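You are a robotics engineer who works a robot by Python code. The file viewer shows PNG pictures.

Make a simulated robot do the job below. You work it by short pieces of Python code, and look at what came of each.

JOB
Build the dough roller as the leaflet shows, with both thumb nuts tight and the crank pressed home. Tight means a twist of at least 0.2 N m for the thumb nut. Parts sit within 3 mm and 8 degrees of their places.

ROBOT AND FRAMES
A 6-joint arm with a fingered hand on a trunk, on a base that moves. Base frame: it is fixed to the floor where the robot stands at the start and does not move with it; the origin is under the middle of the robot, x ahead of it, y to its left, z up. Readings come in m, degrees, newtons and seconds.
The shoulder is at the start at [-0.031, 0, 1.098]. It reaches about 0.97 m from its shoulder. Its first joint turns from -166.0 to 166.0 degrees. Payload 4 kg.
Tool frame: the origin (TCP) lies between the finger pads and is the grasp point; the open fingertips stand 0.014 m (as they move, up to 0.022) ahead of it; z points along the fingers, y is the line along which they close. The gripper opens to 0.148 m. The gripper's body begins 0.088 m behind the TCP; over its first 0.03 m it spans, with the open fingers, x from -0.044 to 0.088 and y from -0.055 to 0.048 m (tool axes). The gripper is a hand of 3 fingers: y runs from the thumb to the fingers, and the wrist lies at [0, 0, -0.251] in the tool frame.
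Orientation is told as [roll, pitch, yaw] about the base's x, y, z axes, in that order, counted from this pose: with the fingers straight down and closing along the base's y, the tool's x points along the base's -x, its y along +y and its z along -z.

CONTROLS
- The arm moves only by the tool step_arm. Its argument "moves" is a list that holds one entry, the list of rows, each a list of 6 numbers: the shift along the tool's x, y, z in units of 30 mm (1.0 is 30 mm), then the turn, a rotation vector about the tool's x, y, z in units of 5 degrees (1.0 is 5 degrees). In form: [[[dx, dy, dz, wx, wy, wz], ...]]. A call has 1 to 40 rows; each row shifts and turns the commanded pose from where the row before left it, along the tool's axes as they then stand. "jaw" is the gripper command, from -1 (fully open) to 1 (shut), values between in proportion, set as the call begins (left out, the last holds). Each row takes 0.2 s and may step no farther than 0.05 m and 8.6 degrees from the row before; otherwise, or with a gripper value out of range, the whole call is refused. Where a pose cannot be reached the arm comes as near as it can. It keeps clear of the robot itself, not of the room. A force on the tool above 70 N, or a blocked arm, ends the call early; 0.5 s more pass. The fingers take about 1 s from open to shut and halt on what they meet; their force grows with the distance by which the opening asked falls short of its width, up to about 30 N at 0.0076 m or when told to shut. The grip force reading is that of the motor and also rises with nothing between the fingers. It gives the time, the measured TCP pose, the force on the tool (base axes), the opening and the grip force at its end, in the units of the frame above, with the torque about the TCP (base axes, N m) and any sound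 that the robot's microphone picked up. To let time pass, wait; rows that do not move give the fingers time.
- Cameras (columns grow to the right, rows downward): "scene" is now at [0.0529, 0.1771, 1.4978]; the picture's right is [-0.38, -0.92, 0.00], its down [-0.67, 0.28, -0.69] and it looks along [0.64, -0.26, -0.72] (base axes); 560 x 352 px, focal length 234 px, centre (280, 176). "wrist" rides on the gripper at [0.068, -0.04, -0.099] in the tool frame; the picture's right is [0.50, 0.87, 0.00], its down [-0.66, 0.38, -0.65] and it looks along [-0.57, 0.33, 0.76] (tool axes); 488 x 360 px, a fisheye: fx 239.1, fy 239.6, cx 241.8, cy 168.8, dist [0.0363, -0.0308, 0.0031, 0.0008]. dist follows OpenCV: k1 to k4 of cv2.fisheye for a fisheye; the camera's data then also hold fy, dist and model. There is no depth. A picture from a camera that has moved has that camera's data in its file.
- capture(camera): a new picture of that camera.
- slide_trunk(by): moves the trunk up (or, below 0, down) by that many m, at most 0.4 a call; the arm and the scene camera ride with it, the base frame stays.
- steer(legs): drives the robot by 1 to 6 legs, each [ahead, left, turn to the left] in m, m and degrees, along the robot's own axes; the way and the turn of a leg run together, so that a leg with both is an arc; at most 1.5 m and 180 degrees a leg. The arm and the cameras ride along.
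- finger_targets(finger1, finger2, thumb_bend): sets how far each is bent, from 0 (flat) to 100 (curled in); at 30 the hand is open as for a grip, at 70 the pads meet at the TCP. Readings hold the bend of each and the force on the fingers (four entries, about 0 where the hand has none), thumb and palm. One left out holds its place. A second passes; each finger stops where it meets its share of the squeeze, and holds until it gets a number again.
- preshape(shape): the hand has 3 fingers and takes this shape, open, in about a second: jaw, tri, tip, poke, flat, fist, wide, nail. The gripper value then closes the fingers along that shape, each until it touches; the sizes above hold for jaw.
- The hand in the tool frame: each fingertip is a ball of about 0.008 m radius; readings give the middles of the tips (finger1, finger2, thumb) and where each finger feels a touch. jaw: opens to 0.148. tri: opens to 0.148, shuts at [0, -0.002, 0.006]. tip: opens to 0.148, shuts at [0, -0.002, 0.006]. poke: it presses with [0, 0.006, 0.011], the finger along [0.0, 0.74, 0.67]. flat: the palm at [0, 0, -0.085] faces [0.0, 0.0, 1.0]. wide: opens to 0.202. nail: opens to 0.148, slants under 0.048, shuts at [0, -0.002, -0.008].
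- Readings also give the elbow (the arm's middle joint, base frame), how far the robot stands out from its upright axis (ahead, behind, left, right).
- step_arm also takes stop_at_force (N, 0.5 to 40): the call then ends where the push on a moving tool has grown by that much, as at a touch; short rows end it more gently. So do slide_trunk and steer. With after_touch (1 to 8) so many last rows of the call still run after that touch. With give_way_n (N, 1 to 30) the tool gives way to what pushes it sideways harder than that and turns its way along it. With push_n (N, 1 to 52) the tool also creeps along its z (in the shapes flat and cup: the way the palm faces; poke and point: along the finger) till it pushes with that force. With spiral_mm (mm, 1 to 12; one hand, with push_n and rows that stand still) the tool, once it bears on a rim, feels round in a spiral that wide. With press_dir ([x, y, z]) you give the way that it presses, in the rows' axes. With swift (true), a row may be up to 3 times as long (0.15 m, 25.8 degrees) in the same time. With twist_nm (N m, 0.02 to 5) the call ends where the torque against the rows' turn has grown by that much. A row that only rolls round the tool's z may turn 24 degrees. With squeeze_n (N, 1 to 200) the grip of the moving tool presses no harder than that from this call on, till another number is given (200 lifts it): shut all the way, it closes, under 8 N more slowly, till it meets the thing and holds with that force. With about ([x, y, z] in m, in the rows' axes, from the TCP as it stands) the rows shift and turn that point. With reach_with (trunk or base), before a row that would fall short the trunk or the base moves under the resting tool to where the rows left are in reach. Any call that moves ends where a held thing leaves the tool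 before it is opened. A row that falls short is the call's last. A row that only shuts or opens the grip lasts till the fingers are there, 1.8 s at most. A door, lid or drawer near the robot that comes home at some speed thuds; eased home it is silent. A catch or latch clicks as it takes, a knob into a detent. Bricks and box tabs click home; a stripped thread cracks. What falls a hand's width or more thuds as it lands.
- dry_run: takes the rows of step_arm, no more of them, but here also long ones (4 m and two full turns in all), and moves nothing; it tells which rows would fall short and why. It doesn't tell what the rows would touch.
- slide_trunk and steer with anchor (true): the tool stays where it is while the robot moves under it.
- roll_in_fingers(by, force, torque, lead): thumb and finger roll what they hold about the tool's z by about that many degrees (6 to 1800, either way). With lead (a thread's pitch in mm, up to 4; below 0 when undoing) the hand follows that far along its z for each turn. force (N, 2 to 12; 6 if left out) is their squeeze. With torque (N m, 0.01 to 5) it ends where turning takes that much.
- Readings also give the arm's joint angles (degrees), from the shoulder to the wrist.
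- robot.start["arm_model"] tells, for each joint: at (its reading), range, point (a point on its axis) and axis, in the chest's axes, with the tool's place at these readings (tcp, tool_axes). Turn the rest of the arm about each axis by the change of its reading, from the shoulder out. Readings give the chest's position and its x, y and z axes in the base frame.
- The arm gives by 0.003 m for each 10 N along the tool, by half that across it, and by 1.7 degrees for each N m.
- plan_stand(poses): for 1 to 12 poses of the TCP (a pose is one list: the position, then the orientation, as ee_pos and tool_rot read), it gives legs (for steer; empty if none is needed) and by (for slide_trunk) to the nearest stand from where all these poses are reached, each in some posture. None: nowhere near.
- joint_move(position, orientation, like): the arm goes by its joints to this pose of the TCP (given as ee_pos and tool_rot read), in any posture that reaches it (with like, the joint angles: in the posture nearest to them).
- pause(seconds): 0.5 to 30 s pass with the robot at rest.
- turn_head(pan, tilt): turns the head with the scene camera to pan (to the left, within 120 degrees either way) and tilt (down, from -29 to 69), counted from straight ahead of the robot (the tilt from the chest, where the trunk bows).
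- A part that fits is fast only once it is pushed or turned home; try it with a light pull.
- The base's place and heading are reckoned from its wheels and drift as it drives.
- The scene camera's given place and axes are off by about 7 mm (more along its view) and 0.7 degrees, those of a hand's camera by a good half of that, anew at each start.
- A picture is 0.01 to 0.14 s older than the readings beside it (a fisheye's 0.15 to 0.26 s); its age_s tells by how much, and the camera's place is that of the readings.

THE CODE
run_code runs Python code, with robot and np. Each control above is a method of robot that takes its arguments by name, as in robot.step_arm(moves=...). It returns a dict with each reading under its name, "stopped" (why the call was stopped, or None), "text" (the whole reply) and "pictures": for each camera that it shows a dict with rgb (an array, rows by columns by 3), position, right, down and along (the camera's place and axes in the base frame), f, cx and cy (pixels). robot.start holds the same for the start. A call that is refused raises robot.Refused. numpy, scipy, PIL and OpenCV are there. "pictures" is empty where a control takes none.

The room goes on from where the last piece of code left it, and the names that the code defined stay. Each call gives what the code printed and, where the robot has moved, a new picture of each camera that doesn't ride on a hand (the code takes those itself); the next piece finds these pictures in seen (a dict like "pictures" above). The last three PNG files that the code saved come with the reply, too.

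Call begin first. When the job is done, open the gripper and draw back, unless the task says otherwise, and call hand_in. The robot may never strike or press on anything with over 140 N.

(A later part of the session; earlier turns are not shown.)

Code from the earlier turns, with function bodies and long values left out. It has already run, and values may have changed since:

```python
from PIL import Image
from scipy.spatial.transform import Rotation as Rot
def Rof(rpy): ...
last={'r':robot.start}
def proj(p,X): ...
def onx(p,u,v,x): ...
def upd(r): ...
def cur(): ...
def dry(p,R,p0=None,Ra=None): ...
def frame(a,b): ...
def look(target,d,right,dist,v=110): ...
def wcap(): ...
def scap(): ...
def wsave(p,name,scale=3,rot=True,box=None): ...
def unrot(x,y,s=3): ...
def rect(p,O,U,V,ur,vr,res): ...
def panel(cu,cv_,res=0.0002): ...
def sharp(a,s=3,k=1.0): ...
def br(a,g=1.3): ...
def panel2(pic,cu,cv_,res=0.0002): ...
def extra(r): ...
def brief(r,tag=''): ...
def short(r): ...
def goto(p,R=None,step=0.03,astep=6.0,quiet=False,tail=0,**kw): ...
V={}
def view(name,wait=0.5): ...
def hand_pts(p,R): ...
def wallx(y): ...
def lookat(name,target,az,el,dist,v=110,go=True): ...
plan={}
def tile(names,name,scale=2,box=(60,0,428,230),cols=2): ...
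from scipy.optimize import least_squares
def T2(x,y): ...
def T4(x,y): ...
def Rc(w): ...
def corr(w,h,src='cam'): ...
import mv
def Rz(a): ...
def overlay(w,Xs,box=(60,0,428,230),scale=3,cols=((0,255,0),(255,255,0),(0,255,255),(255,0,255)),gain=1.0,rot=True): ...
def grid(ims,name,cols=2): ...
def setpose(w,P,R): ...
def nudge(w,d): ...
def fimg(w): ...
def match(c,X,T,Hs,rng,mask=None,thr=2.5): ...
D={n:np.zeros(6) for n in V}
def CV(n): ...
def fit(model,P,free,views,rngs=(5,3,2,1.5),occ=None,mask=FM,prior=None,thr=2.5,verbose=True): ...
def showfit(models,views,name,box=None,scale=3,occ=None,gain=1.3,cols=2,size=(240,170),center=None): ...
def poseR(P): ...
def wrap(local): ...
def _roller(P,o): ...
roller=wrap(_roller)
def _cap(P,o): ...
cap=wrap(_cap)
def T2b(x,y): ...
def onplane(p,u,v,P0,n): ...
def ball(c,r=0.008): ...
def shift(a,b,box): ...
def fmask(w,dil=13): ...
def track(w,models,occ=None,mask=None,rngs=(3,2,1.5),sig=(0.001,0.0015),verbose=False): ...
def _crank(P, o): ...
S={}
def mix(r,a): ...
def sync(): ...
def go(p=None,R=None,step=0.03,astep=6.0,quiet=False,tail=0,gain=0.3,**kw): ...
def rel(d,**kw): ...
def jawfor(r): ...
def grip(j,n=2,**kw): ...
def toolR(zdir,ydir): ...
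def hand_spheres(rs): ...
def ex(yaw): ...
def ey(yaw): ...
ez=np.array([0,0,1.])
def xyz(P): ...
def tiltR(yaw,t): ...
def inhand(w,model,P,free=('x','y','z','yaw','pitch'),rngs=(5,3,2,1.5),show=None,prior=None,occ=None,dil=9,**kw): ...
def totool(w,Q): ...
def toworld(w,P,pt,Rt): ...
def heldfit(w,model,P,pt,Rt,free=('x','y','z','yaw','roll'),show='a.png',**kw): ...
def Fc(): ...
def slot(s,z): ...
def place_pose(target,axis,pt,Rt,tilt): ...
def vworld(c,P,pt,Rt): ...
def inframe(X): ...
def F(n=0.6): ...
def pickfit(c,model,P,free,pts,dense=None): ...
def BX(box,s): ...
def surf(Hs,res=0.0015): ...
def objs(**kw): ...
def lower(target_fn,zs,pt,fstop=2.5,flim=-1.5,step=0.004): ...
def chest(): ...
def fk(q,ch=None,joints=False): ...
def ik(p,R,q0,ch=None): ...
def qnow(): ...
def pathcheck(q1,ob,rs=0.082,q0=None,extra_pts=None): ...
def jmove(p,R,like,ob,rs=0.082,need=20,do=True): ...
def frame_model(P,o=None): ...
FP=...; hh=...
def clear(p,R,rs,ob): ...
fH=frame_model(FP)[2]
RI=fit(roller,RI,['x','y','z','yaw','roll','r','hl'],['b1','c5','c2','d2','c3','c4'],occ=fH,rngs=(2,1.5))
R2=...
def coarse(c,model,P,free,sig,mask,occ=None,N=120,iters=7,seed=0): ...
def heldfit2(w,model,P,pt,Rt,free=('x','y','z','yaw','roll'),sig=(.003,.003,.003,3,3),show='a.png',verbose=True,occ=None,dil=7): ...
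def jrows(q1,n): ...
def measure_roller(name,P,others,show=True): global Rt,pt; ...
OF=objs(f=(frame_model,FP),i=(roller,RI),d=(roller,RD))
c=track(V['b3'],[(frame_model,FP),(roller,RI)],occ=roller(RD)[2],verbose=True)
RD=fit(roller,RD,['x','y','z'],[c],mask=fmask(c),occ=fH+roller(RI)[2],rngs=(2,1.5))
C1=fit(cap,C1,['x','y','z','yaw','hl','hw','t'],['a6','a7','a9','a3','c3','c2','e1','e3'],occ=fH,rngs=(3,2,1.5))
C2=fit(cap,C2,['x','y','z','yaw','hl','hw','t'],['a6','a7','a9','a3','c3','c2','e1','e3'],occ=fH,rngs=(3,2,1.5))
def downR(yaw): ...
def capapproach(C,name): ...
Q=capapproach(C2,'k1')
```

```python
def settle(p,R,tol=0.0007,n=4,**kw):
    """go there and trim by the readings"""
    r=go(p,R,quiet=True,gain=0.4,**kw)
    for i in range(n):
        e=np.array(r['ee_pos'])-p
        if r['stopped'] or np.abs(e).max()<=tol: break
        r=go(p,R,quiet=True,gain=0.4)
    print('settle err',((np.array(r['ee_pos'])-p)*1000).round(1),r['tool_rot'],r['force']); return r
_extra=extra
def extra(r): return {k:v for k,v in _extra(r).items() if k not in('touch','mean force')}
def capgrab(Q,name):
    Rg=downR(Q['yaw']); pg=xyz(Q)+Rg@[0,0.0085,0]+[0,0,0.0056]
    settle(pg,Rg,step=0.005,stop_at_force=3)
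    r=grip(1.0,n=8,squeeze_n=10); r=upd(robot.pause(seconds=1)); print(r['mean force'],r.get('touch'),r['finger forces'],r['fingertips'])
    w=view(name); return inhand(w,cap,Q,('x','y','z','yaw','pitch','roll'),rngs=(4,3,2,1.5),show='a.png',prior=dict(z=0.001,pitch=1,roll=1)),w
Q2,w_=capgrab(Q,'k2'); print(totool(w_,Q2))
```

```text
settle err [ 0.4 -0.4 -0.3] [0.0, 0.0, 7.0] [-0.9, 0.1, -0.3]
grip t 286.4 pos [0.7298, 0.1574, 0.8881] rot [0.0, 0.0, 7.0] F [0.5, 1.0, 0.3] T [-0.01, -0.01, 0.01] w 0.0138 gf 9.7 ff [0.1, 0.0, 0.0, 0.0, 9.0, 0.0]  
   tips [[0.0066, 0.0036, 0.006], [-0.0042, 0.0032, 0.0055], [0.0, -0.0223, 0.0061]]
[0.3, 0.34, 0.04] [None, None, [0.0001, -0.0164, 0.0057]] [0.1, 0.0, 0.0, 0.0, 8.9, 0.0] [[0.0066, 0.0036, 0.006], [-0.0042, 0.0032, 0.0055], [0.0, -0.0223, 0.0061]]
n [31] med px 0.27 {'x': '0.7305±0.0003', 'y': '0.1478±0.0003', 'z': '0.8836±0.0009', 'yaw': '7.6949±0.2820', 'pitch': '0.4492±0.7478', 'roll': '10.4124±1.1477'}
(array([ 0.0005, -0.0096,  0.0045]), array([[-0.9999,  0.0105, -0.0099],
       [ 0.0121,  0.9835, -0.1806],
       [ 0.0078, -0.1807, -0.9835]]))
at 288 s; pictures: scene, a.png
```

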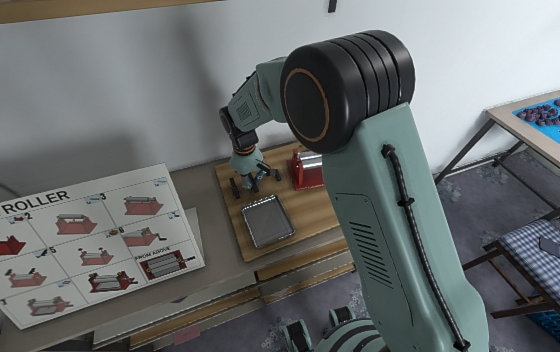

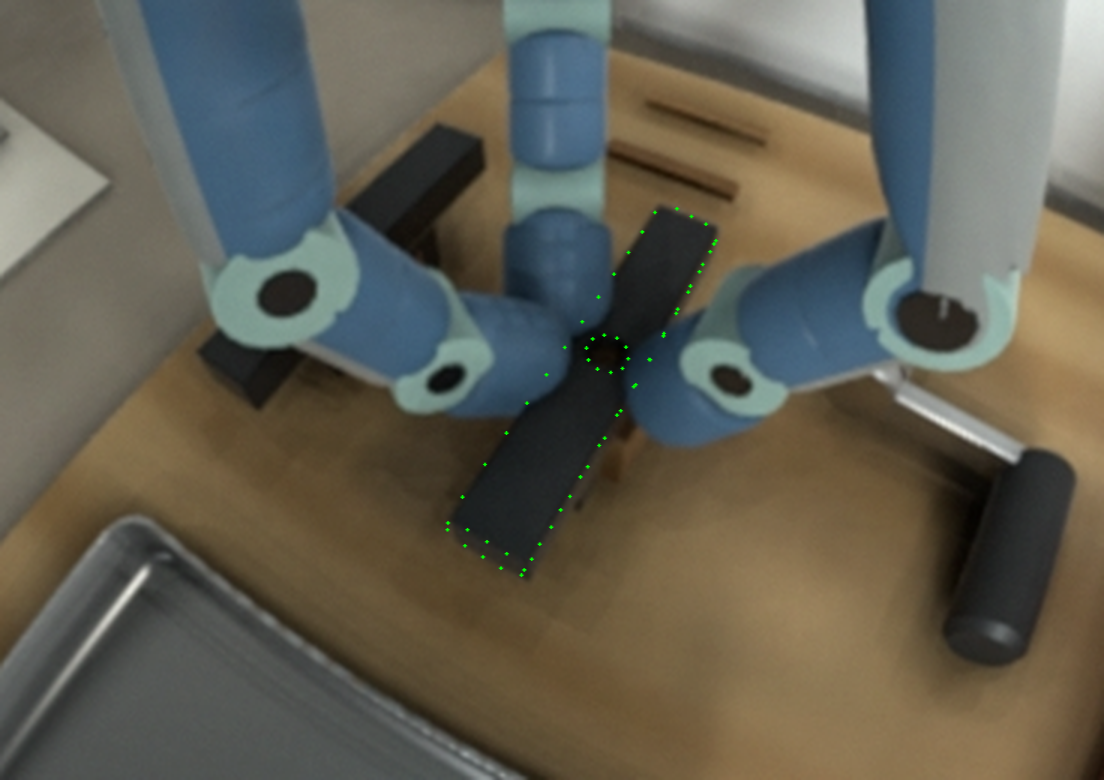

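```python
r=rel([0,0,0.012],step=0.003,stop_at_force=3); print(F(),last['r'].get('touch'))
r=rel([0,0,0.03],step=0.008); print(F(),last['r'].get('touch'))
w_=view('k3')
def _cap(P,o):
    l,w,t=P['hl'],P['hw'],P['t']; L=[]
    for z in (0,-t):
        for s in(1,-1):
            L.append(mv.seg((-l,s*w,z),(l,s*w,z),16,0.05)); L.append(mv.seg((s*l,-w,z),(s*l,w,z),4,0.22))
    for s in(1,-1):
        for k in(1,-1): L.append(mv.seg((s*l,k*w,0),(s*l,k*w,-t),2,0.3))
    L.append(mv.circ((0,0,0),(0,0,1),P['rh'],10)); Hs=[mv.boxv((-l,-w,-t),(l,w,0))]
    ta,tb,tl=P['ta'],P['tb'],P['tl']
    for s in(1,-1):
        a=s*0.016; Hs.append(mv.boxv((a-ta,-tb,-t-tl),(a+ta,tb,-t)))
        for i in(1,-1):
            for j in(1,-1): L.append(mv.seg((a+i*ta,j*tb,-t),(a+i*ta,j*tb,-t-tl),5,0.15))
            L.append(mv.seg((a+i*ta,-tb,-t-tl),(a+i*ta,tb,-t-tl),2,0.35)); L.append(mv.seg((a-ta,i*tb,-t-tl),(a+ta,i*tb,-t-tl),2,0.35))
    return L,Hs
cap=wrap(_cap)
for P_ in (C1,C2): P_.update(ta=0.0035,tb=0.004,tl=0.016)
def block(C): return [mv.boxv((-0.0095,-0.01,-0.028),(0.0095,0.01,-0.0098))@Rz(C['yaw']).T+xyz(C)]
t_=fit(cap,C2,['ta','tb','tl'],['e1','a7','c3','c2'],occ=fH+block(C2),rngs=(3,2,1.5))
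t1=fit(cap,C1,['ta','tb','tl'],['e1','a7','c3'],occ=fH+block(C1)+cap(C2)[2],rngs=(3,2,1.5))
showfit([(cap,t_),(cap,t1)],['e1','a7'],'a.png',scale=5,size=(150,120),occ=block(C2)+block(C1),gain=1.7)
Image.fromarray(overlay(w_,[],(160,20,340,220),5,gain=2.0)).save('b.png')
```

```text
go err[-0.4 -0.4  0.6] t 289.1 pos [0.729, 0.1571, 0.9008] rot [0.0, 0.0, 7.0] F [-0.2, 0.2, -0.6] T [-0.02, -0.02, 0.01] w 0.0138 gf 9.9 ff [0.0, 0.1, 0.1, 0.1, 9.1, 0.1]  
(array([-0.02, -0.1 , -0.45]), array([ 0.01, -0.03,  0.02])) [None, None, [0.0005, -0.0161, 0.0058]]
go err[-1.1  1.  -1. ] t 290.9 pos [0.7282, 0.1584, 0.9294] rot [0.0, 0.0, 7.0] F [-0.4, 0.0, 0.5] T [0.0, -0.05, -0.01] w 0.0137 gf 10.1 ff [0.1, 0.1, 0.1, 0.0, 9.0, 0.1]  
(array([-0.23, -0.05, -0.01]), array([ 0.02,  0.  , -0.01])) [None, None, [0.0001, -0.0152, 0.0062]]
n [96, 94, 76, 33] med px 0.33 {'ta': '0.0037±0.0001', 'tb': '0.0060±0.0002', 'tl': '0.0157±0.0004'}
n [95, 96, 66] med px 0.35 {'ta': '0.0038±0.0001', 'tb': '0.0057±0.0003', 'tl': '0.0162±0.0004'}
at 292 s; pictures: scene, a.png, b.png
```

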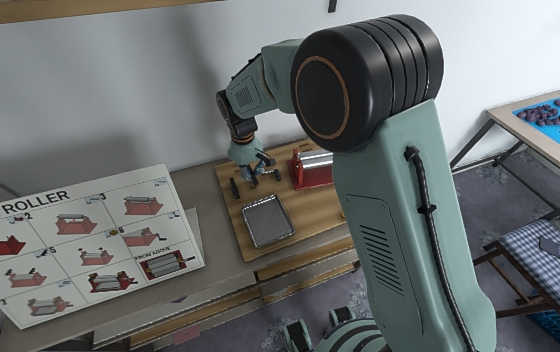

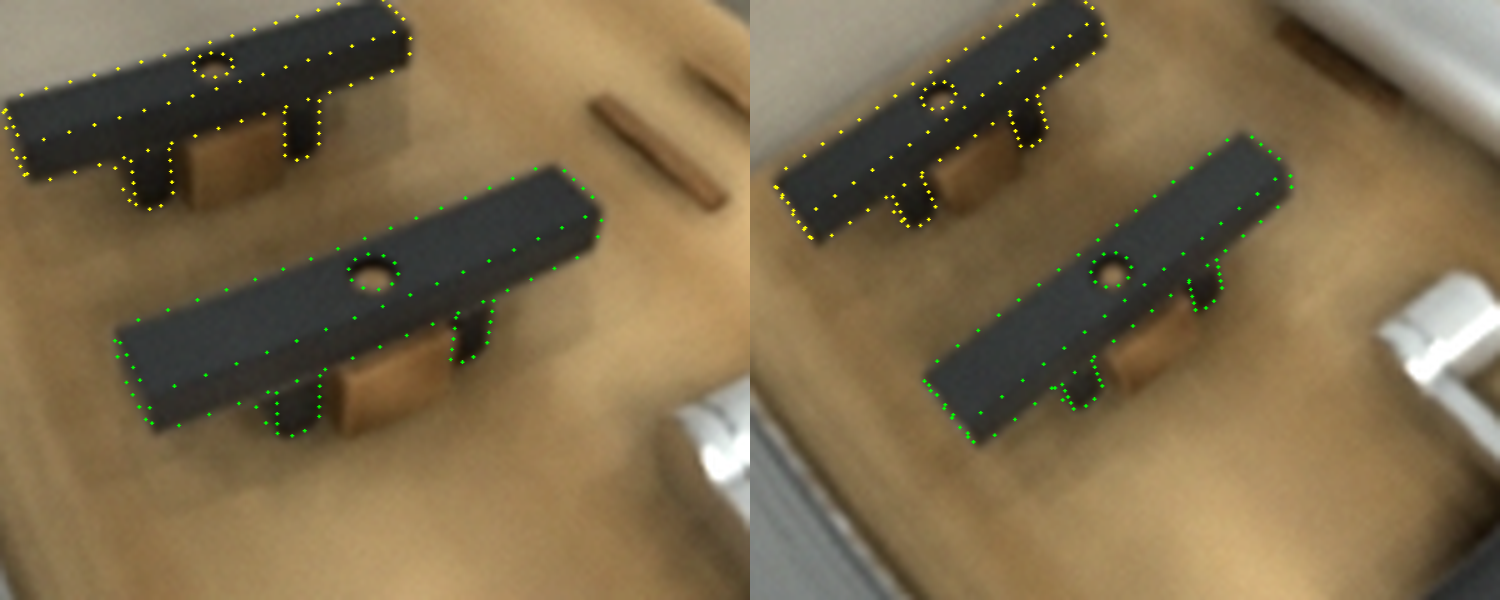

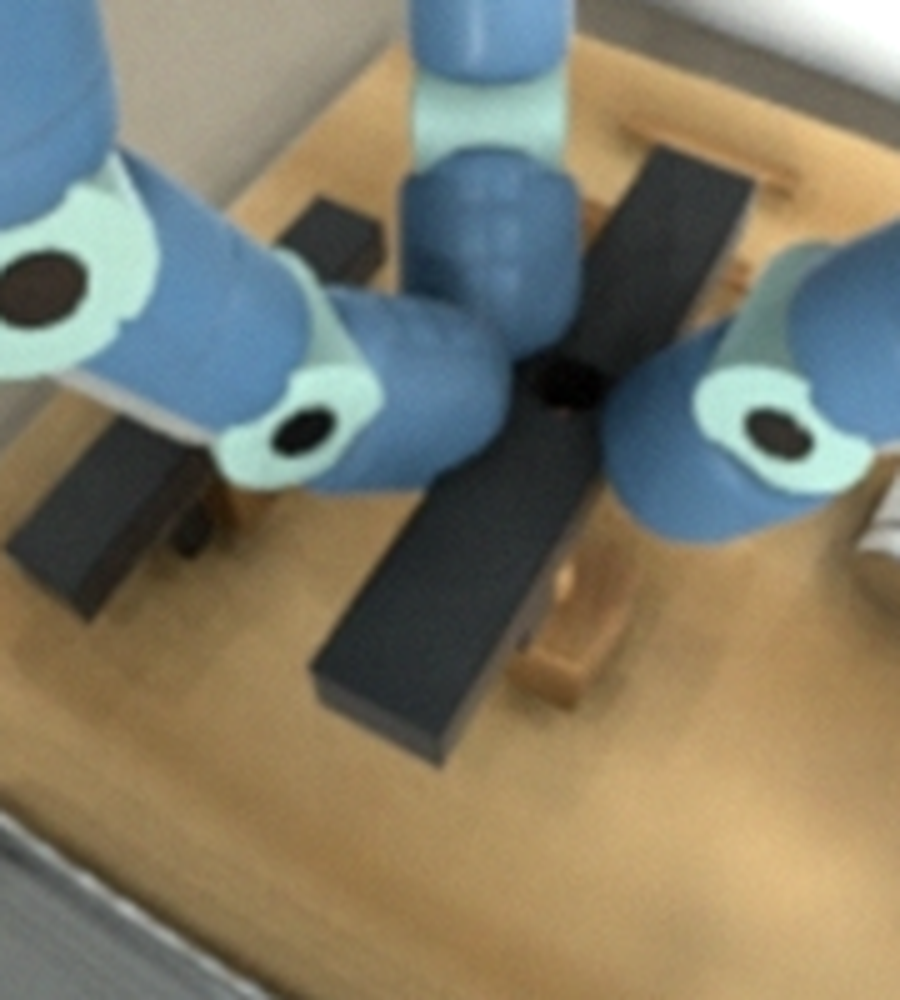

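```python
for P_ in (C1,C2): P_.update(ta=0.0038,tb=0.0058,tl=0.016)
def pnp(c,P,loc,pix,free=('x','y','z','yaw','pitch','roll')):
    sc=np.array([1 if k in('yaw','pitch','roll') else 1e-3 for k in free])
    def un(x): return dict(P,**{k:P[k]+x[i]*sc[i] for i,k in enumerate(free)})
    def res(x):
        Q=un(x); R=poseR(Q)@Q.get('R0',np.eye(3)); return np.r_[(proj(c,np.array(loc)@R.T+xyz(Q))-np.array(pix)).ravel(),x*0.01]
    so=least_squares(res,np.zeros(len(free))); print('pnp res',so.fun[:-len(free)].round(1),'sd',(np.sqrt(np.diag(np.linalg.inv(so.jac.T@so.jac)))*0.4).round(2)); return un(so.x)
l,w2_,t=0.0398,0.0069,0.0097
f=BX((160,20,340,220),5)
Q0=dict(C2,z=C2['z']+0.0415,x=C2['x']-0.0015)
Q=pnp(corr(w_,hh,'tool'),Q0,[(-l,w2_,0),(-l,-w2_,0),(-l,w2_,-t),(-l,-w2_,-t),(l,w2_,0),(l,-w2_,0),(0,0,0),(-0.0198,-0.0058,-0.0257)],[f(*q) for q in [(311,667),(435,733),(322,703),(441,767),(660,145),(754,181),(567,385),(520,652)]])
print({k:round(Q[k],4) for k in('x','y','z','yaw','pitch','roll')}); print(totool(w_,Q))
Q=inhand(w_,cap,Q,('x','y','z','yaw','pitch','roll'),rngs=(1.5,1.2),dil=5,thr=1.5); print(totool(w_,Q))
showfit([(cap,Q)],[corr(w_,hh,'tool')],'a.png',box=(160,20,340,220),scale=5,cols=1,gain=2)
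```

```text
pnp res [ 0.3  0.4 -0.4 -0.5  0.1  0.7  0.2  0.4  0.7  0.5 -0.3  0.1 -0.1 -1.  -0.3 -0.7] sd [0.18 0.18 0.49 0.19 0.46 0.54]
{'x': np.float64(0.7298), 'y': np.float64(0.1499), 'z': np.float64(0.9228), 'yaw': np.float64(7.9458), 'pitch': np.float64(-0.2807), 'roll': np.float64(1.0237)}
(array([-0.0004, -0.0086,  0.0064]), array([[-0.9999,  0.0166,  0.0046],
       [ 0.0165,  0.9997, -0.0179],
       [-0.0049, -0.0179, -0.9998]]))
n [49] med px 0.21 {'x': '0.7288±0.0002', 'y': '0.1488±0.0002', 'z': '0.9251±0.0007', 'yaw': '8.3896±0.2302', 'pitch': '1.3800±0.7177', 'roll': '1.6934±0.4107'}
(array([ 0.0007, -0.0096,  0.0041]), array([[-0.9994,  0.0235, -0.0248],
       [ 0.0242,  0.9993, -0.029 ],
       [ 0.0241, -0.0295, -0.9993]]))
at 292 s; pictures: a.png
```

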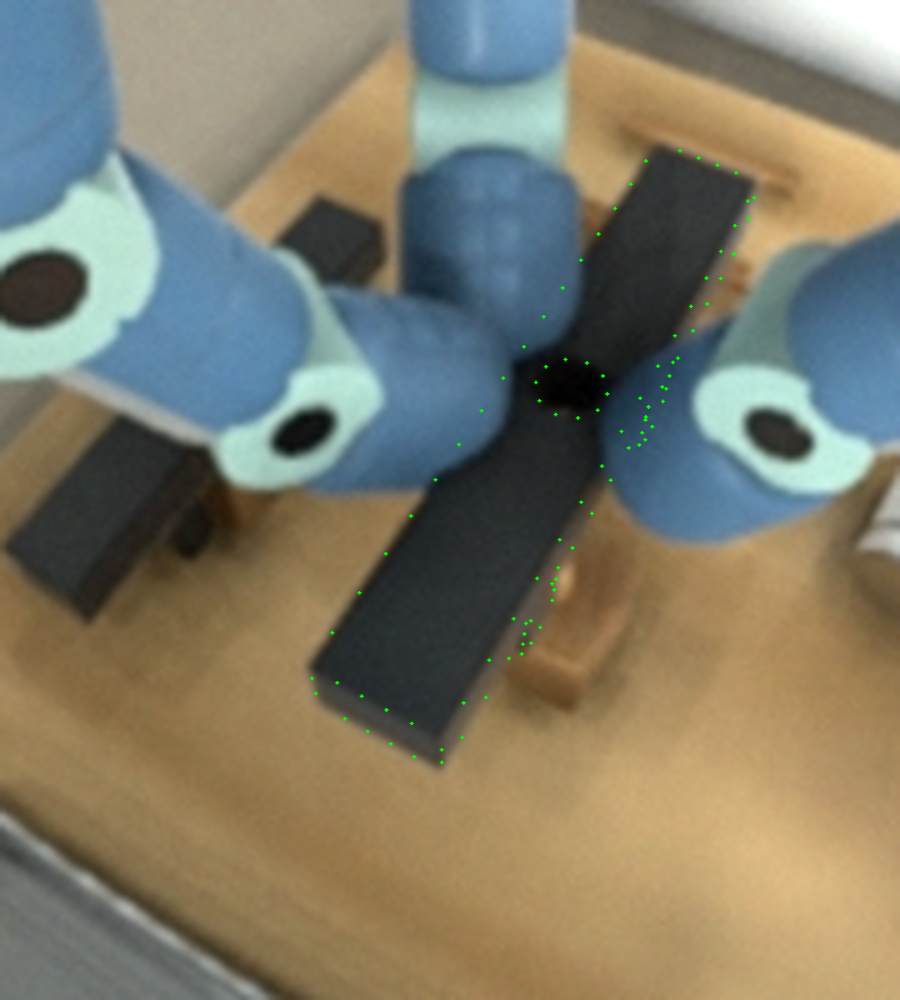

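```python
def _stud(P,o):
    return mv.sil((0,0,-0.022),(0,0,-0.001),P['r'],o,8,0.08)+[mv.circ((0,0,0),(0,0,1),P['r']*0.8,8)],[mv.cylv((0,0,-0.024),(0,0,-0.0003),P['r']*0.95,12)]
stud=wrap(_stud)
fH0=[h for h in frame_model(FP)[2] if len(h)!=24]
SR=dict(zip('xyz',Fc()-0.078*ey(FP['yaw'])+0.971*ez),yaw=0,r=0.003); SL=dict(zip('xyz',Fc()+0.078*ey(FP['yaw'])+0.971*ez),yaw=0,r=0.003)
vs=['a1','a2','a3','a4','a5','b1','c2','d2','c3','c4','c5']
SR=fit(stud,SR,['x','y','z','r'],vs,occ=fH0,rngs=(2,1.5)); SL=fit(stud,SL,['x','y','z','r'],vs,occ=fH0,rngs=(2,1.5))
print(inframe(xyz(SR)),inframe(xyz(SL)))
Qz=inhand(w_,cap,dict(Q,z=w_['tp'][2]-0.0054,pitch=0.4),('x','y','yaw','roll'),rngs=(1.5,1.2),dil=5,thr=1.5); pt,Rt=totool(w_,Qz); print(pt,Rt)
def obj_pose(X,Robj,pt,Rt):
    R=Robj@Rt.T; return X-R@pt,R
def studxy(s): return Fc()+s*0.078*ey(FP['yaw'])
go(S['p']+[0,0,0.09],quiet=True,step=0.02)
go(*obj_pose(studxy(-1)+1.005*ez,Rz(FP['yaw']),pt,Rt),step=0.02)
w_=view('k4'); wsave(w_,'w.png',3)
```

```text
n [23, 23, 23, 23, 23, 23, 24, 23, 23, 24, 23] med px 0.43 {'x': '0.7300±0.0001', 'y': '-0.1587±0.0001', 'z': '0.9689±0.0002', 'r': '0.0027±0.0001'}
n [23, 23, 24, 23, 23, 24, 24, 20, 23, 22, 24] med px 0.36 {'x': '0.7379±0.0001', 'y': '-0.0028±0.0001', 'z': '0.9686±0.0002', 'r': '0.0026±0.0001'}
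[-0.     -0.078   0.9689] [0.0003 0.0781 0.9686]
n [51] med px 0.19 {'x': '0.7292±0.0001', 'y': '0.1492±0.0001', 'yaw': '8.2407±0.2073', 'roll': '1.5143±0.4123'}
[ 0.0003 -0.0093  0.0054] [[-0.9997  0.0215 -0.0075]
 [ 0.0217  0.9994 -0.0263]
 [ 0.007  -0.0264 -0.9996]]
go err[ 0.1 -2.4  0.3] t 297.0 pos [0.731, -0.1517, 1.0105] rot [-1.4, -0.5, -3.8] F [-0.3, -0.2, -0.4] T [-0.03, -0.02, -0.02] w 0.0137 gf 10.0 ff [0.1, 0.0, 0.0, 0.0, 9.1, 0.0]
at 297 s; pictures: scene, w.png
```

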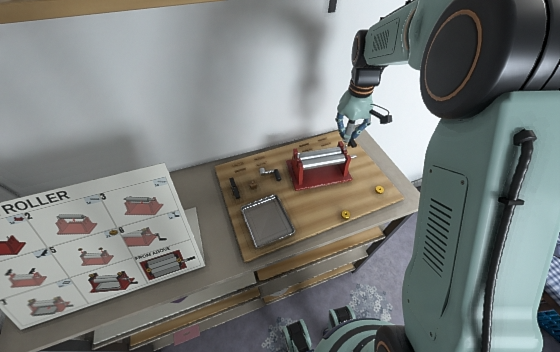

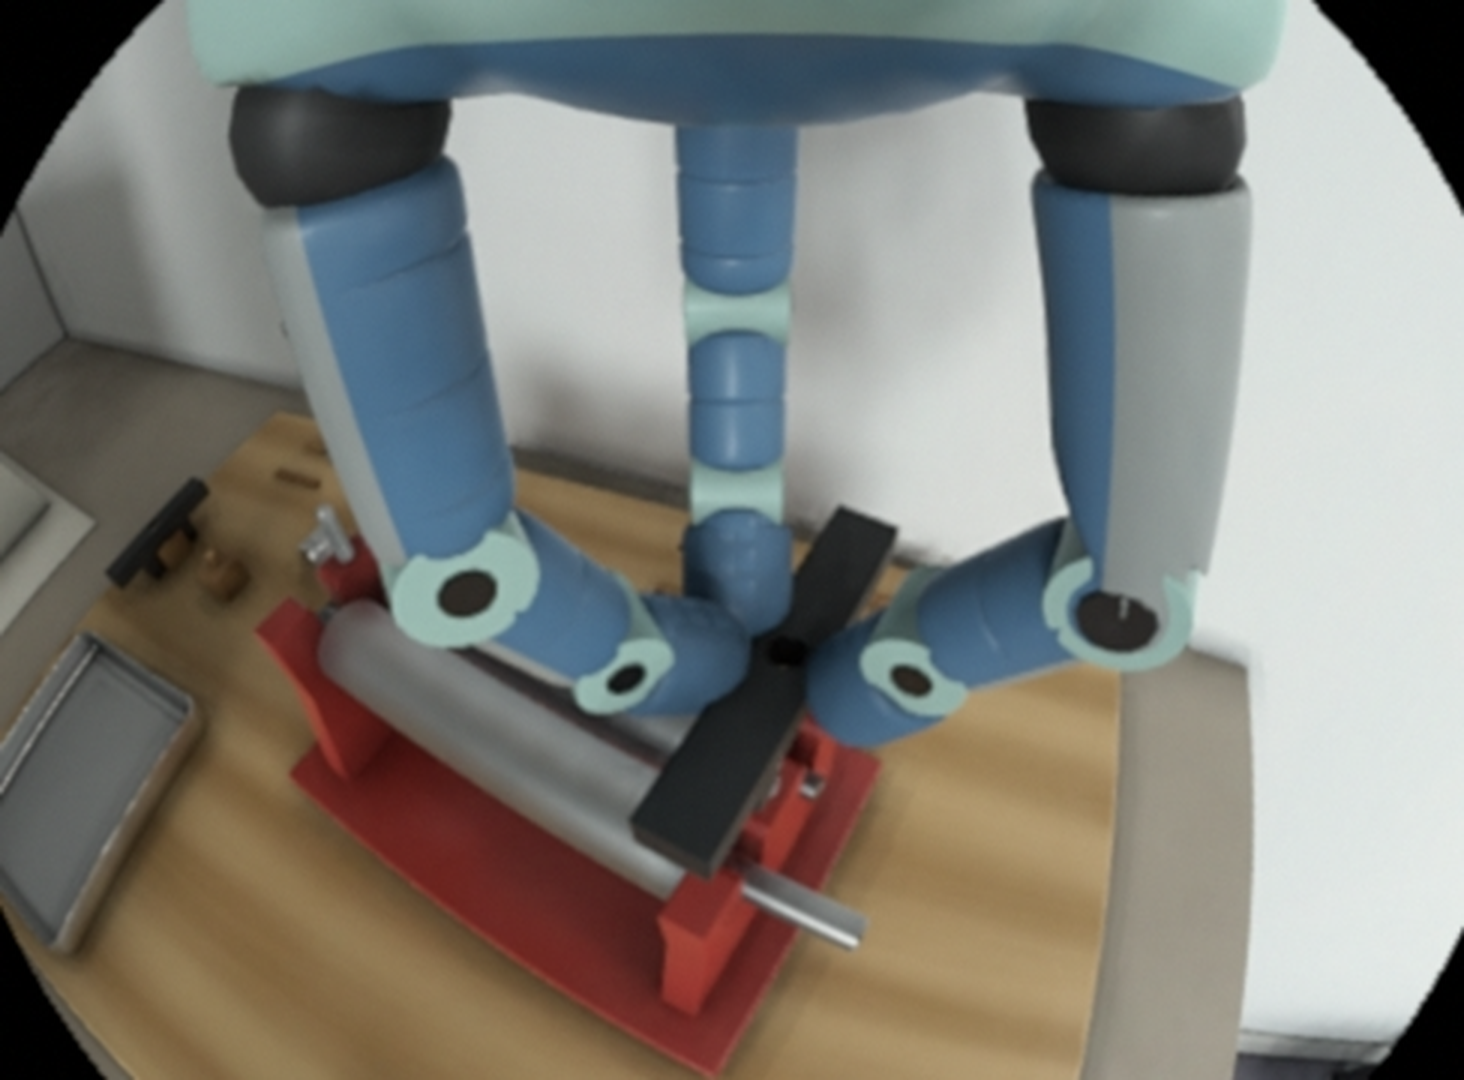

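```python
STATIC=[(frame_model,FP),(roller,RI),(roller,RD)]
def vis_obj(name,model,P,pt,Rt,show=True,sig=(0.0012,0.0012),size=(300,240)):
    w=view(name); fimg(w); Q=toworld(w,P,pt,Rt)
    c=track(w,STATIC,occ=model(Q)[2],sig=sig,rngs=(3,2,1.5)); Qv=vworld(c,P,pt,Rt)
    e=Rot.from_matrix(Rz(FP['yaw']).T@Qv['R0']).as_euler('xyz',degrees=True)
    print(name,'read',inframe(xyz(Q)),'vis',inframe(xyz(Qv)),'rot',e.round(1),'F',last['r'].get('mean force'))
    if show: showfit([(model,Qv)]+STATIC,[c],'a.png',size=size,scale=4,cols=1,gain=1.3)
    return c,Qv
def servo(X,Robj,model,P,pt,Rt,tol=0.0004,n=5,name='sv',axes=(0,1)):
    """bring the held part to X by the pictures; returns the last miss"""
    for i in range(n):
        c,Qv=vis_obj(name,model,P,pt,Rt,show=False); d=X-xyz(Qv)
        if np.abs(d[list(axes)]).max()<tol and np.abs(d).max()<0.0015: break
        if i<n-1: rel(d*(1.0 if i==0 else 0.7),quiet=True,gain=0.0)
    showfit([(model,Qv)]+STATIC,[c],'a.png',size=(300,240),scale=4,cols=1,gain=1.3)
    return d
go(*obj_pose(studxy(-1)+0.984*ez,Rz(FP['yaw']),pt,Rt),step=0.008,stop_at_force=2)
d=servo(studxy(-1)+0.983*ez,None,cap,C2,pt,Rt); print(d)
```

```text
go err[0.  0.8 0.1] t 298.7 pos [0.7309, -0.1485, 0.9893] rot [-1.4, -0.5, -3.8] F [0.8, -0.2, -1.1] T [-0.03, 0.0, 0.0] w 0.0137 gf 9.9 ff [0.0, 0.0, 0.0, 0.0, 9.0, 0.0]  
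sv read [-0.0001 -0.0771  0.9843] vis [ 0.0006 -0.078   0.9845] rot [ 0.4 -0.1 -0.1] F [-0.04, 0.47, -0.38]
sv read [ 0.0003 -0.0777  0.9829] vis [-0.0009 -0.0777  0.9845] rot [-0.2 -0.3 -0.2] F [-0.06, -0.47, -0.23]
sv read [ 0.0027 -0.0774  0.9817] vis [ 0.0008 -0.078   0.9828] rot [-0.2 -0.3 -0.1] F [-0.24, -0.18, -0.52]
sv read [ 0.0002 -0.0775  0.9824] vis [-0.0001 -0.0788  0.9807] rot [ 0.4 -0.1 -0.2] F [-0.27, 0.22, -0.3]
sv read [ 0.0006 -0.0777  0.9814] vis [-0.0004 -0.078   0.9835] rot [-0.1 -0.3 -0.2] F [0.49, -0.21, -0.23]
[ 0.0004 -0.0001 -0.0005]
at 303 s; pictures: scene, a.png
```

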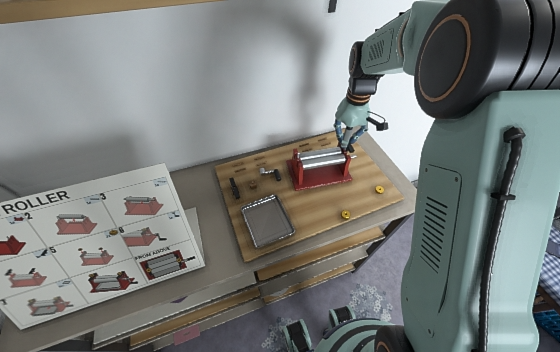

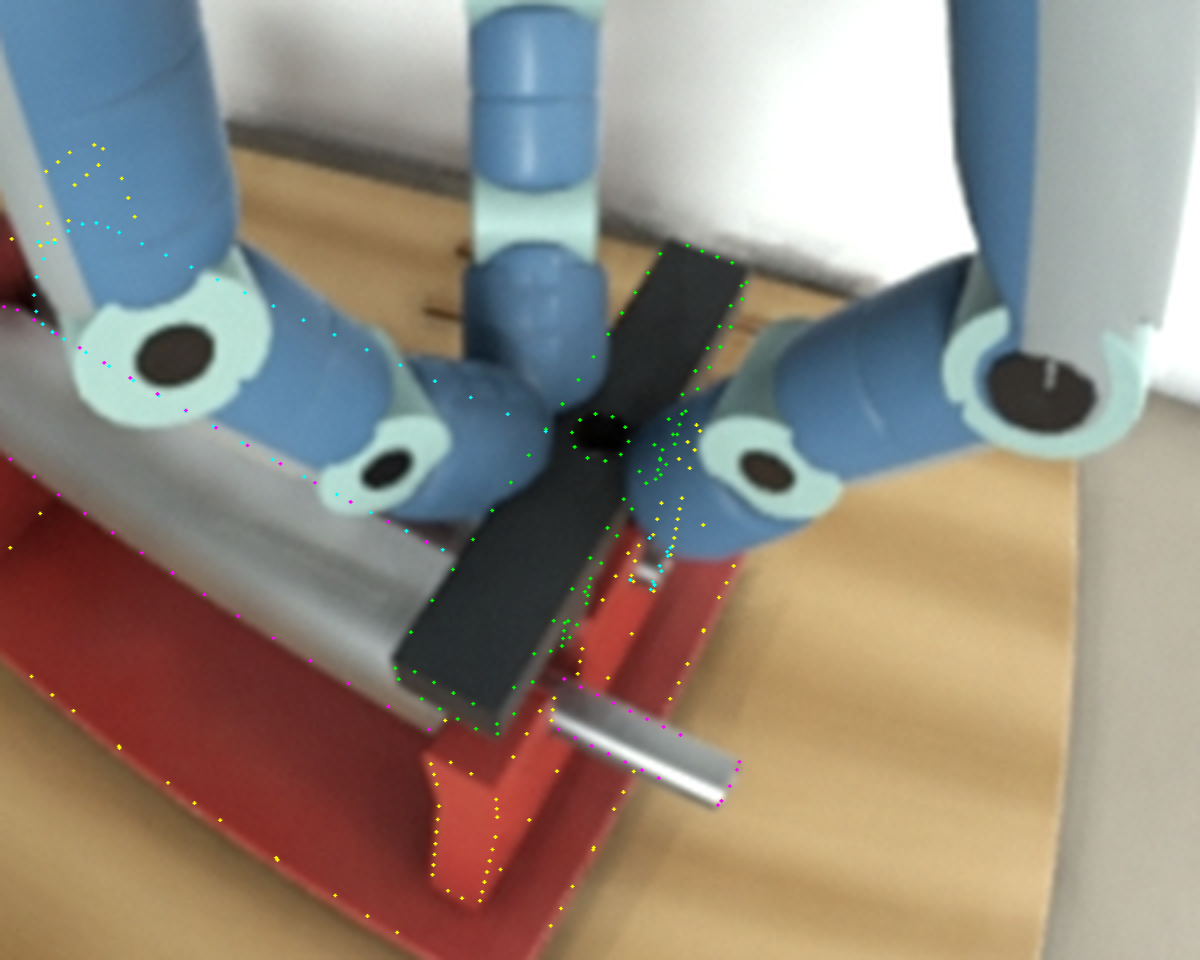

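```python
def descend(dzs,pt,fstop=2.0,flim=1.0,step=0.003):
    for dz in dzs:
        r=rel([0,0,-dz],step=step,stop_at_force=fstop,gain=0.15,quiet=True)
        f,t=F(); p_,R_=cur(); print(inframe(p_+R_@pt),f,t,last['r']['gripper_width'],last['r'].get('touch'))
        if r['stopped'] or f[2]>flim: return False
    return True
rel([0.0003,0,0],quiet=True,gain=0)
descend([0.008,0.006,0.006,0.004,0.002,0.002],pt)
c,Qv=vis_obj('k5',cap,C2,pt,Rt)
```

```text
[ 0.0004 -0.0774  0.9749] [-0.38  0.3  -0.17] [-0.03  0.03 -0.03] 0.0137 [None, None, [0.0004, -0.0158, 0.0064]]
[ 0.0021 -0.0784  0.9681] [-1.63 -0.12  0.09] [-0.01 -0.02 -0.03] 0.0137 [None, None, [-0.0003, -0.0158, 0.0064]]
[ 0.0017 -0.078   0.9627] [-0.4  -0.37 -0.17] [-0.01 -0.01  0.01] 0.0135 [None, None, [0.0, -0.0163, 0.0068]]
[ 0.001  -0.0764  0.959 ] [-0.07  0.   -0.01] [-0.01  0.    0.02] 0.0135 [None, None, [-0.0002, -0.0161, 0.006]]
[ 0.0011 -0.0769  0.9555] [0.05 0.15 0.23] [ 0.04 -0.01  0.04] 0.0135 [None, None, [0.0003, -0.0157, 0.0064]]
go err[0.4 0.4 0.6] t 311.6 pos [0.7319, -0.1483, 0.9604] rot [-1.5, -0.7, -3.7] F [0.0, -0.4, 0.9] T [0.01, 0.02, 0.04] w 0.0135 gf 9.6 ff [0.0, 0.0, 0.0, 0.0, 9.2, 0.0] STOP:stopped in row 1: the force on the tool changed by as much as was asked; the commanded pose now lies on the row's line, as far along as the tool got {'stopped in row 1': "the force on the tool changed by as much as was asked; the commanded pose now lies on the row's line, as far along as the tool got"}
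[ 0.0011 -0.0769  0.9552] [-0.13 -0.19  0.99] [-0.03  0.03  0.01] 0.0135 [None, None, [-0.0001, -0.0161, 0.0057]]
k5 read [ 0.0011 -0.0769  0.9552] vis [ 0.0001 -0.0778  0.9553] rot [ 0.5 -0.3 -0.2] F [-0.3, 0.03, 1.04]
at 313 s; pictures: scene, a.png
```

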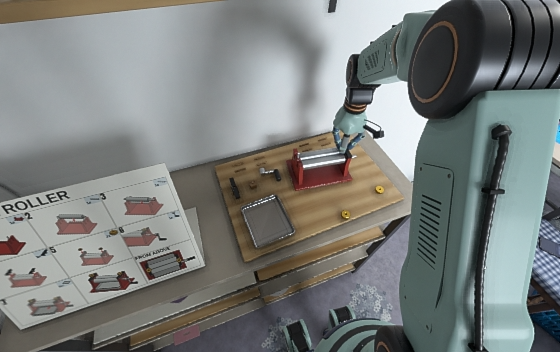

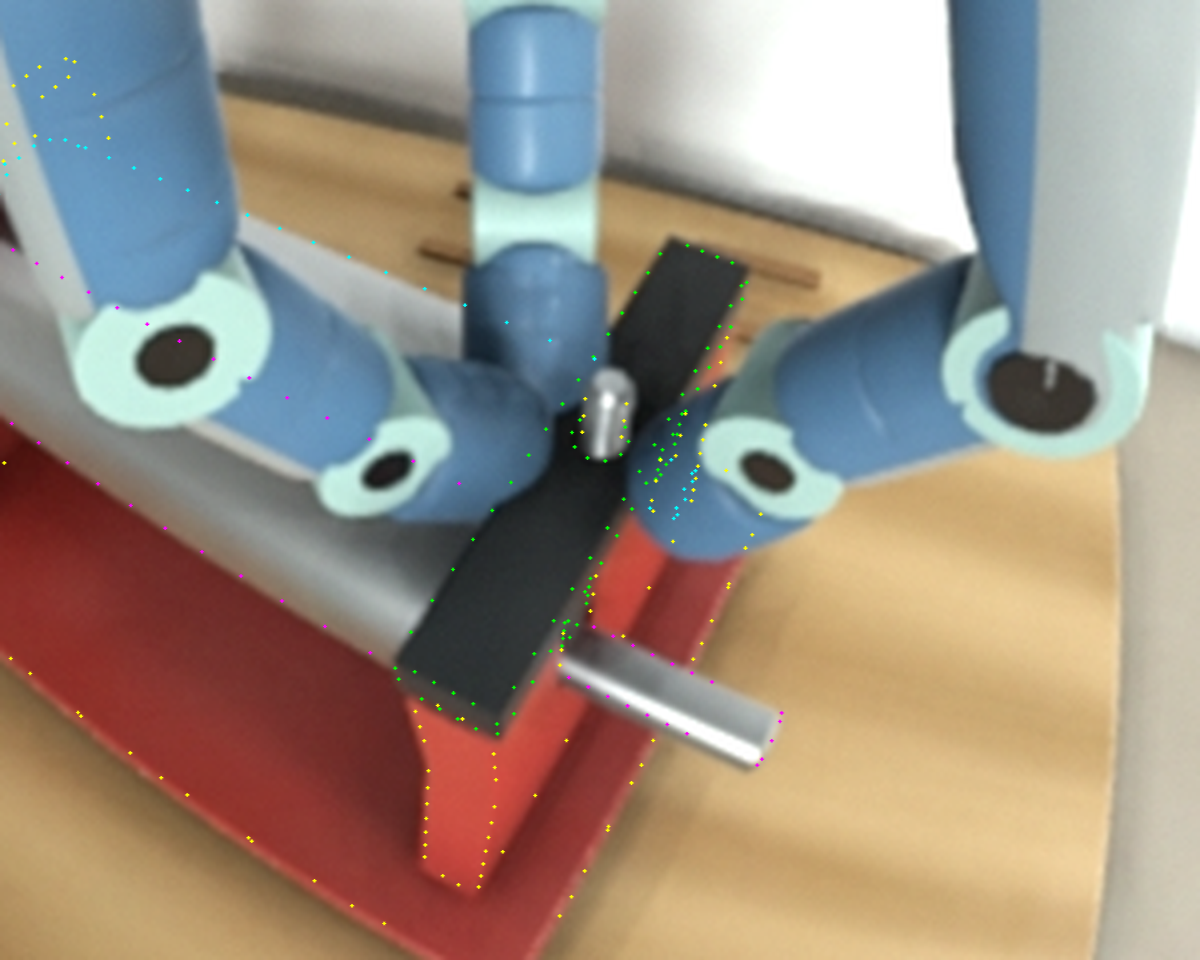

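```python
grip(jawfor(0.030),n=5); sync()
rel([0,0,0.05],step=0.01,stop_at_force=3,quiet=True)
w_=view('k6')
CR=dict(C2,x=studxy(-1)[0],y=studxy(-1)[1],z=0.9568,yaw=FP['yaw'])
c=track(w_,STATIC,occ=cap(CR)[2],verbose=True)
CR=fit(cap,CR,['x','y','z','yaw'],[c],mask=fmask(c,7),occ=fH,rngs=(2,1.5),prior=dict(z=0.001)); print(inframe(xyz(CR)))
showfit([(cap,CR)],[c],'b.png',size=(240,200),scale=4,cols=1,gain=1.4,occ=fH)
go([0.72,0.2,1.005],quiet=True)
Q=capapproach(C1,'k7')
```

```text
grip t 314.7 pos [0.732, -0.1477, 0.9617] rot [-1.4, -0.6, -3.8] F [-0.3, 0.7, -0.4] T [0.02, -0.01, 0.01] w 0.0434 gf 0.1 ff [0.1, 0.1, 0.0, 0.1, 0.0, 0.1]  
   tips [[0.0256, 0.0153, 0.0058], [-0.0258, 0.0155, 0.0061], [-0.0001, -0.03, 0.0063]]
track n 167 med 0.41 vis-read mm [-0.9464  0.0369 -0.8087] deg [0.0094 0.0272 0.4647]
n [74] med px 0.58 {'x': '0.7297±0.0003', 'y': '-0.1591±0.0002', 'z': '0.9574±0.0008', 'yaw': '-2.4484±0.3646'}
[-0.0003 -0.0784  0.9574]
n [86] med px 0.43 {'x': '0.7227±0.0001', 'y': '0.2090±0.0001', 'yaw': '7.2011±0.1888'}
[-0.0008  0.0008  0.    ]
at 323 s; pictures: scene, b.png, a.png
```

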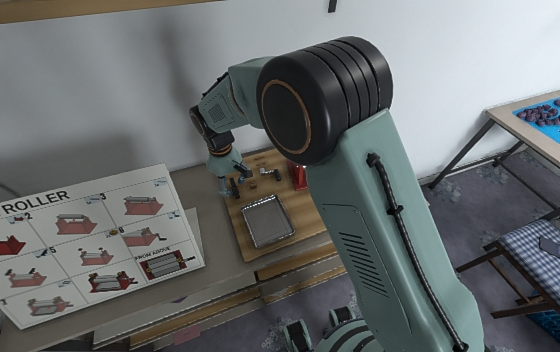

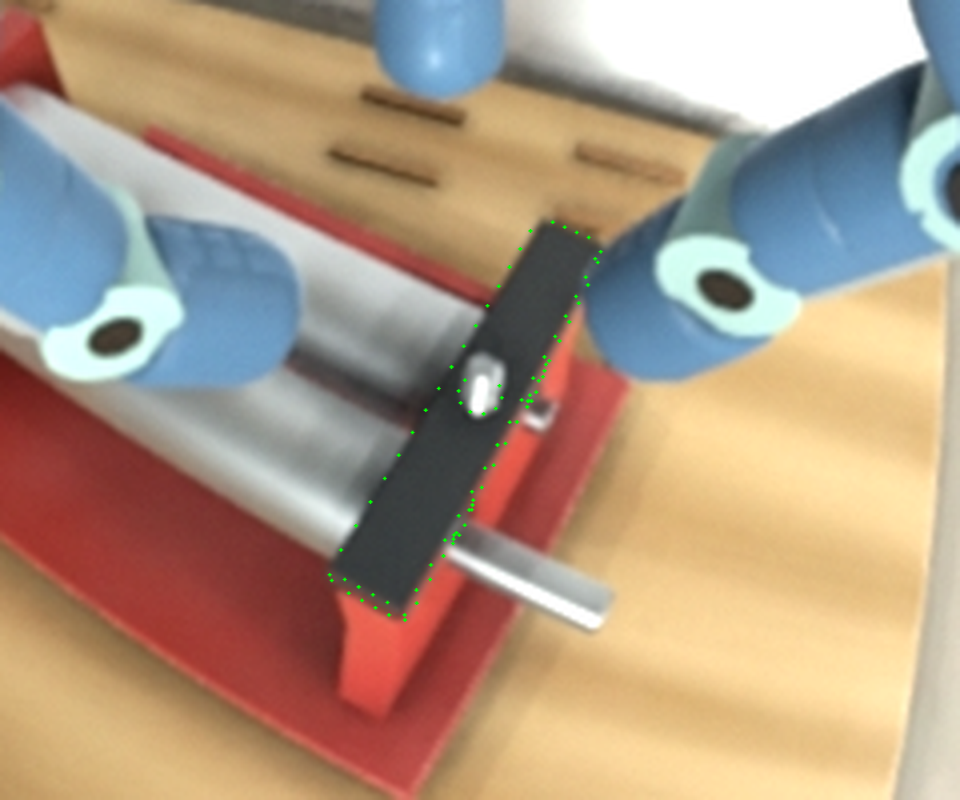

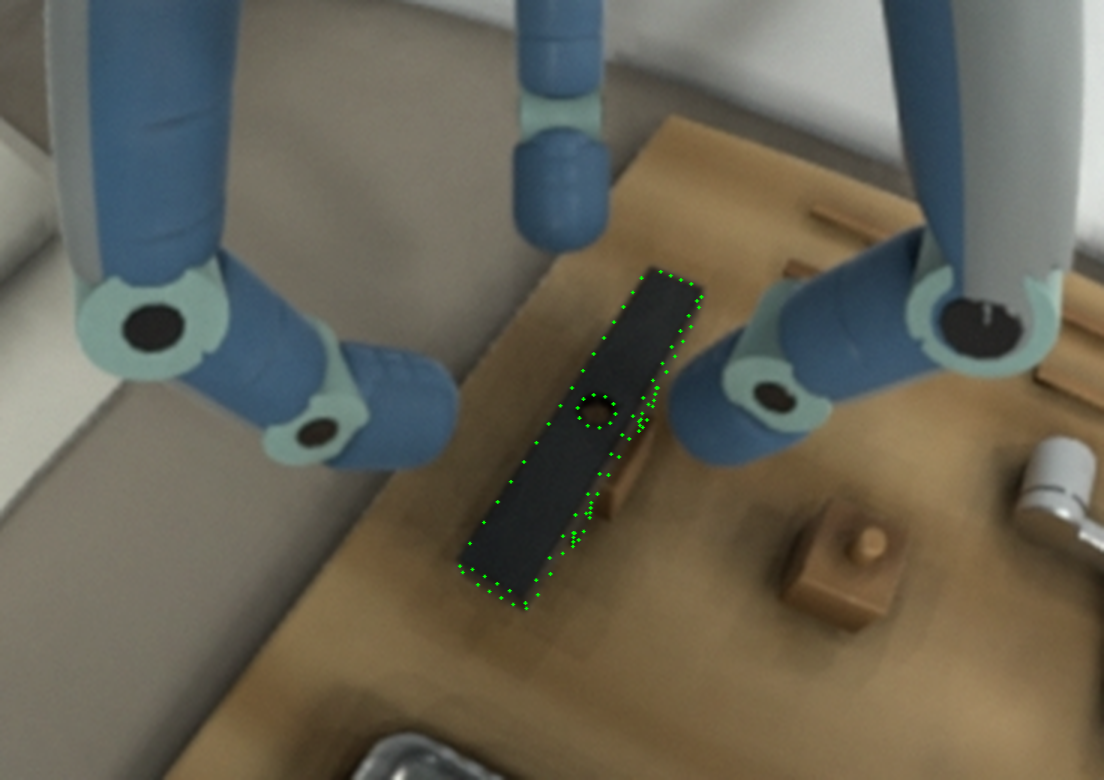

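```python
Q['z']=0.8826
Q2,w_=capgrab(Q,'k8'); zc=w_['tp'][2]-0.8826
r=rel([0,0,0.012],step=0.003,stop_at_force=3); r=rel([0,0,0.03],step=0.008,quiet=True)
w_=view('k9'); print(last['r'].get('touch'),last['r']['fingertips'],zc)
Qi=toworld(w_,C1,pt,Rt)
Qa=inhand(w_,cap,Qi,('x','y','z','yaw','pitch','roll'),rngs=(3,2,1.5,1.2),dil=5,thr=1.5,prior=dict(z=0.0007,pitch=1,roll=1)); pt,Rt=totool(w_,Qa); print(pt,Rt)
showfit([(cap,Qa)],[corr(w_,hh,'tool')],'a.png',box=(160,20,340,220),scale=5,cols=1,gain=2)
```

```text
settle err [-0.4 -0.3  0.9] [-0.2, 0.0, 7.1] [-0.1, 0.3, 0.2]
grip t 328.9 pos [0.7213, 0.2173, 0.8892] rot [-0.2, -0.1, 7.1] F [0.5, 0.6, 0.7] T [-0.03, 0.02, -0.04] w 0.015 gf 10.1 ff [0.1, 8.8, 0.1, 0.0, 8.6, 0.1]  
   tips [[0.0059, 0.005, 0.0033], [-0.0063, 0.0052, 0.005], [-0.0005, -0.0204, 0.0059]]
[0.0, 0.32, 0.32] [None, [-0.0027, 0.0014, 0.0064], [-0.0002, -0.0148, 0.0068]] [0.0, 8.9, 0.0, 0.1, 8.6, 0.0] [[0.0059, 0.005, 0.0033], [-0.0063, 0.0052, 0.005], [-0.0005, -0.0204, 0.0059]]
n [50] med px 0.18 {'x': '0.7232±0.0002', 'y': '0.2092±0.0002', 'z': '0.8831±0.0006', 'yaw': '7.5999±0.2020', 'pitch': '-0.2893±0.5986', 'roll': '5.4506±0.5596'}
go err[-0.6 -2.2 -0.3] t 331.6 pos [0.7209, 0.2152, 0.9003] rot [-0.2, -0.1, 7.1] F [-0.8, -0.2, -1.0] T [0.02, 0.01, -0.02] w 0.0156 gf 10.5 ff [0.0, 0.1, 0.0, 0.1, 9.4, 0.0]  
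[None, None, [0.0001, -0.0149, 0.0075]] [[0.0059, 0.005, 0.0033], [-0.0063, 0.0052, 0.005], [-0.0007, -0.0207, 0.0057]] 0.006599999999999939
n [41] med px 0.30 {'x': '0.7224±0.0004', 'y': '0.2092±0.0003', 'z': '0.9271±0.0010', 'yaw': '-0.8039±0.2786', 'pitch': '0.8252±0.8945', 'roll': '0.3230±0.8055'}
[-0.0002 -0.0086  0.0046] [[-0.9998  0.007  -0.0207]
 [ 0.0077  0.9994 -0.0339]
 [ 0.0205 -0.0341 -0.9992]]
at 333 s; pictures: scene, a.png
```

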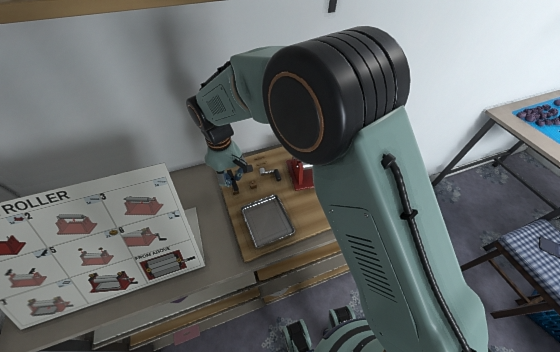

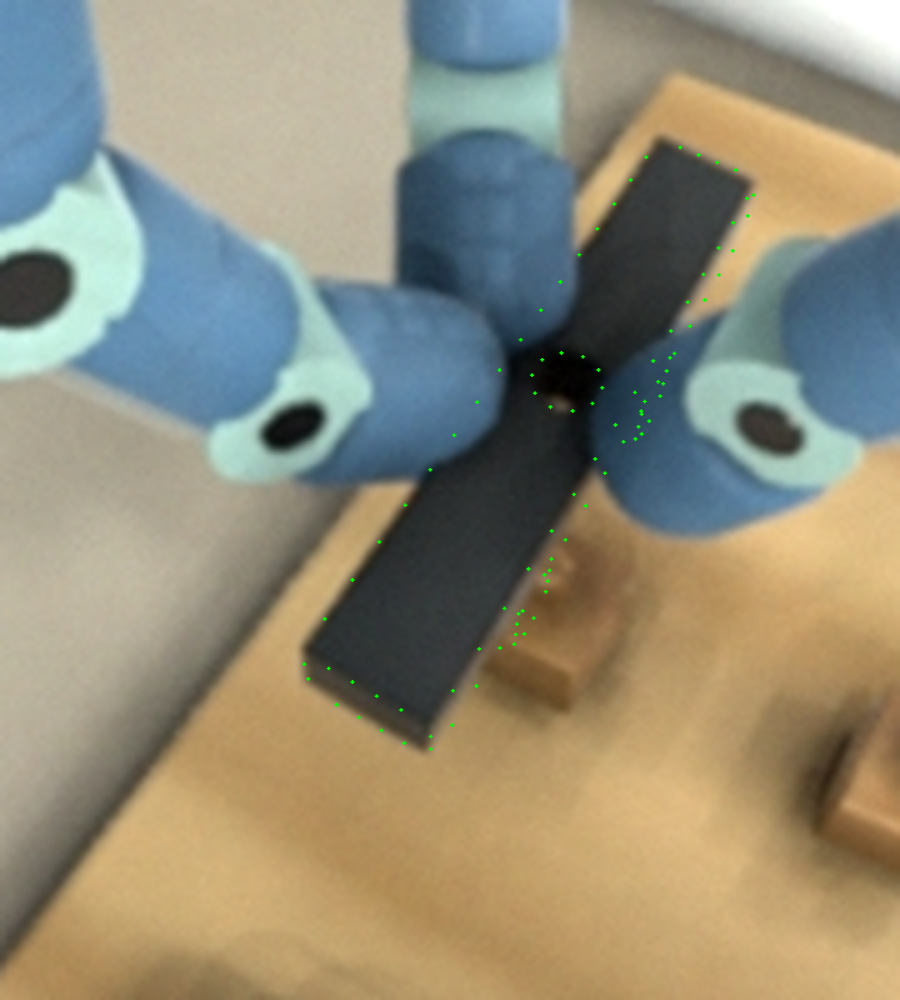

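```python
f=BX((160,20,340,220),5)
Q0=dict(C1,z=w_['tp'][2]-0.006)
Q=pnp(corr(w_,hh,'tool'),Q0,[(-l,w2_,0),(-l,-w2_,0),(-l,w2_,-t),(-l,-w2_,-t),(l,w2_,0),(l,-w2_,0),(0,0,0)],[f(*q) for q in [(303,653),(425,722),(309,681),(428,751),(659,137),(752,182),(566,378)]]) if isinstance(t,float) else None
print({k:round(Q[k],4) for k in('x','y','z','yaw','pitch','roll')}); print(totool(w_,Q))
Qb=inhand(w_,cap,dict(Q,z=w_['tp'][2]-0.0058),('x','y','yaw','pitch','roll'),rngs=(1.2,1.2),dil=5,thr=1.5); print(totool(w_,Qb))
showfit([(cap,Qb)],[corr(w_,hh,'tool')],'a.png',box=(160,20,340,220),scale=5,cols=1,gain=2)
```

```text
pnp res [ 0.2  0.9 -0.6 -0.2 -0.1 -0.2  0.3 -0.   0.3 -0.  -0.5  0.4  0.4 -0.8] sd [0.22 0.2  0.57 0.21 0.55 0.96]
{'x': np.float64(0.7232), 'y': np.float64(0.2101), 'z': np.float64(0.9253), 'yaw': np.float64(7.2643), 'pitch': np.float64(0.0479), 'roll': np.float64(3.9537)}
(array([-0.0012, -0.0078,  0.0064]), array([[-1.    ,  0.0028, -0.001 ],
       [ 0.0029,  0.9974, -0.0724],
       [ 0.0008, -0.0724, -0.9974]]))
n [43] med px 0.24 {'x': '0.7228±0.0001', 'y': '0.2096±0.0001', 'yaw': '7.5359±0.1912', 'pitch': '0.2861±0.2975', 'roll': '6.1237±0.7073'}
(array([-0.0007, -0.0083,  0.0058]), array([[-1.    ,  0.007 , -0.0058],
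       [ 0.0076,  0.9939, -0.1101],
       [ 0.005 , -0.1101, -0.9939]]))
at 333 s; pictures: a.png
```

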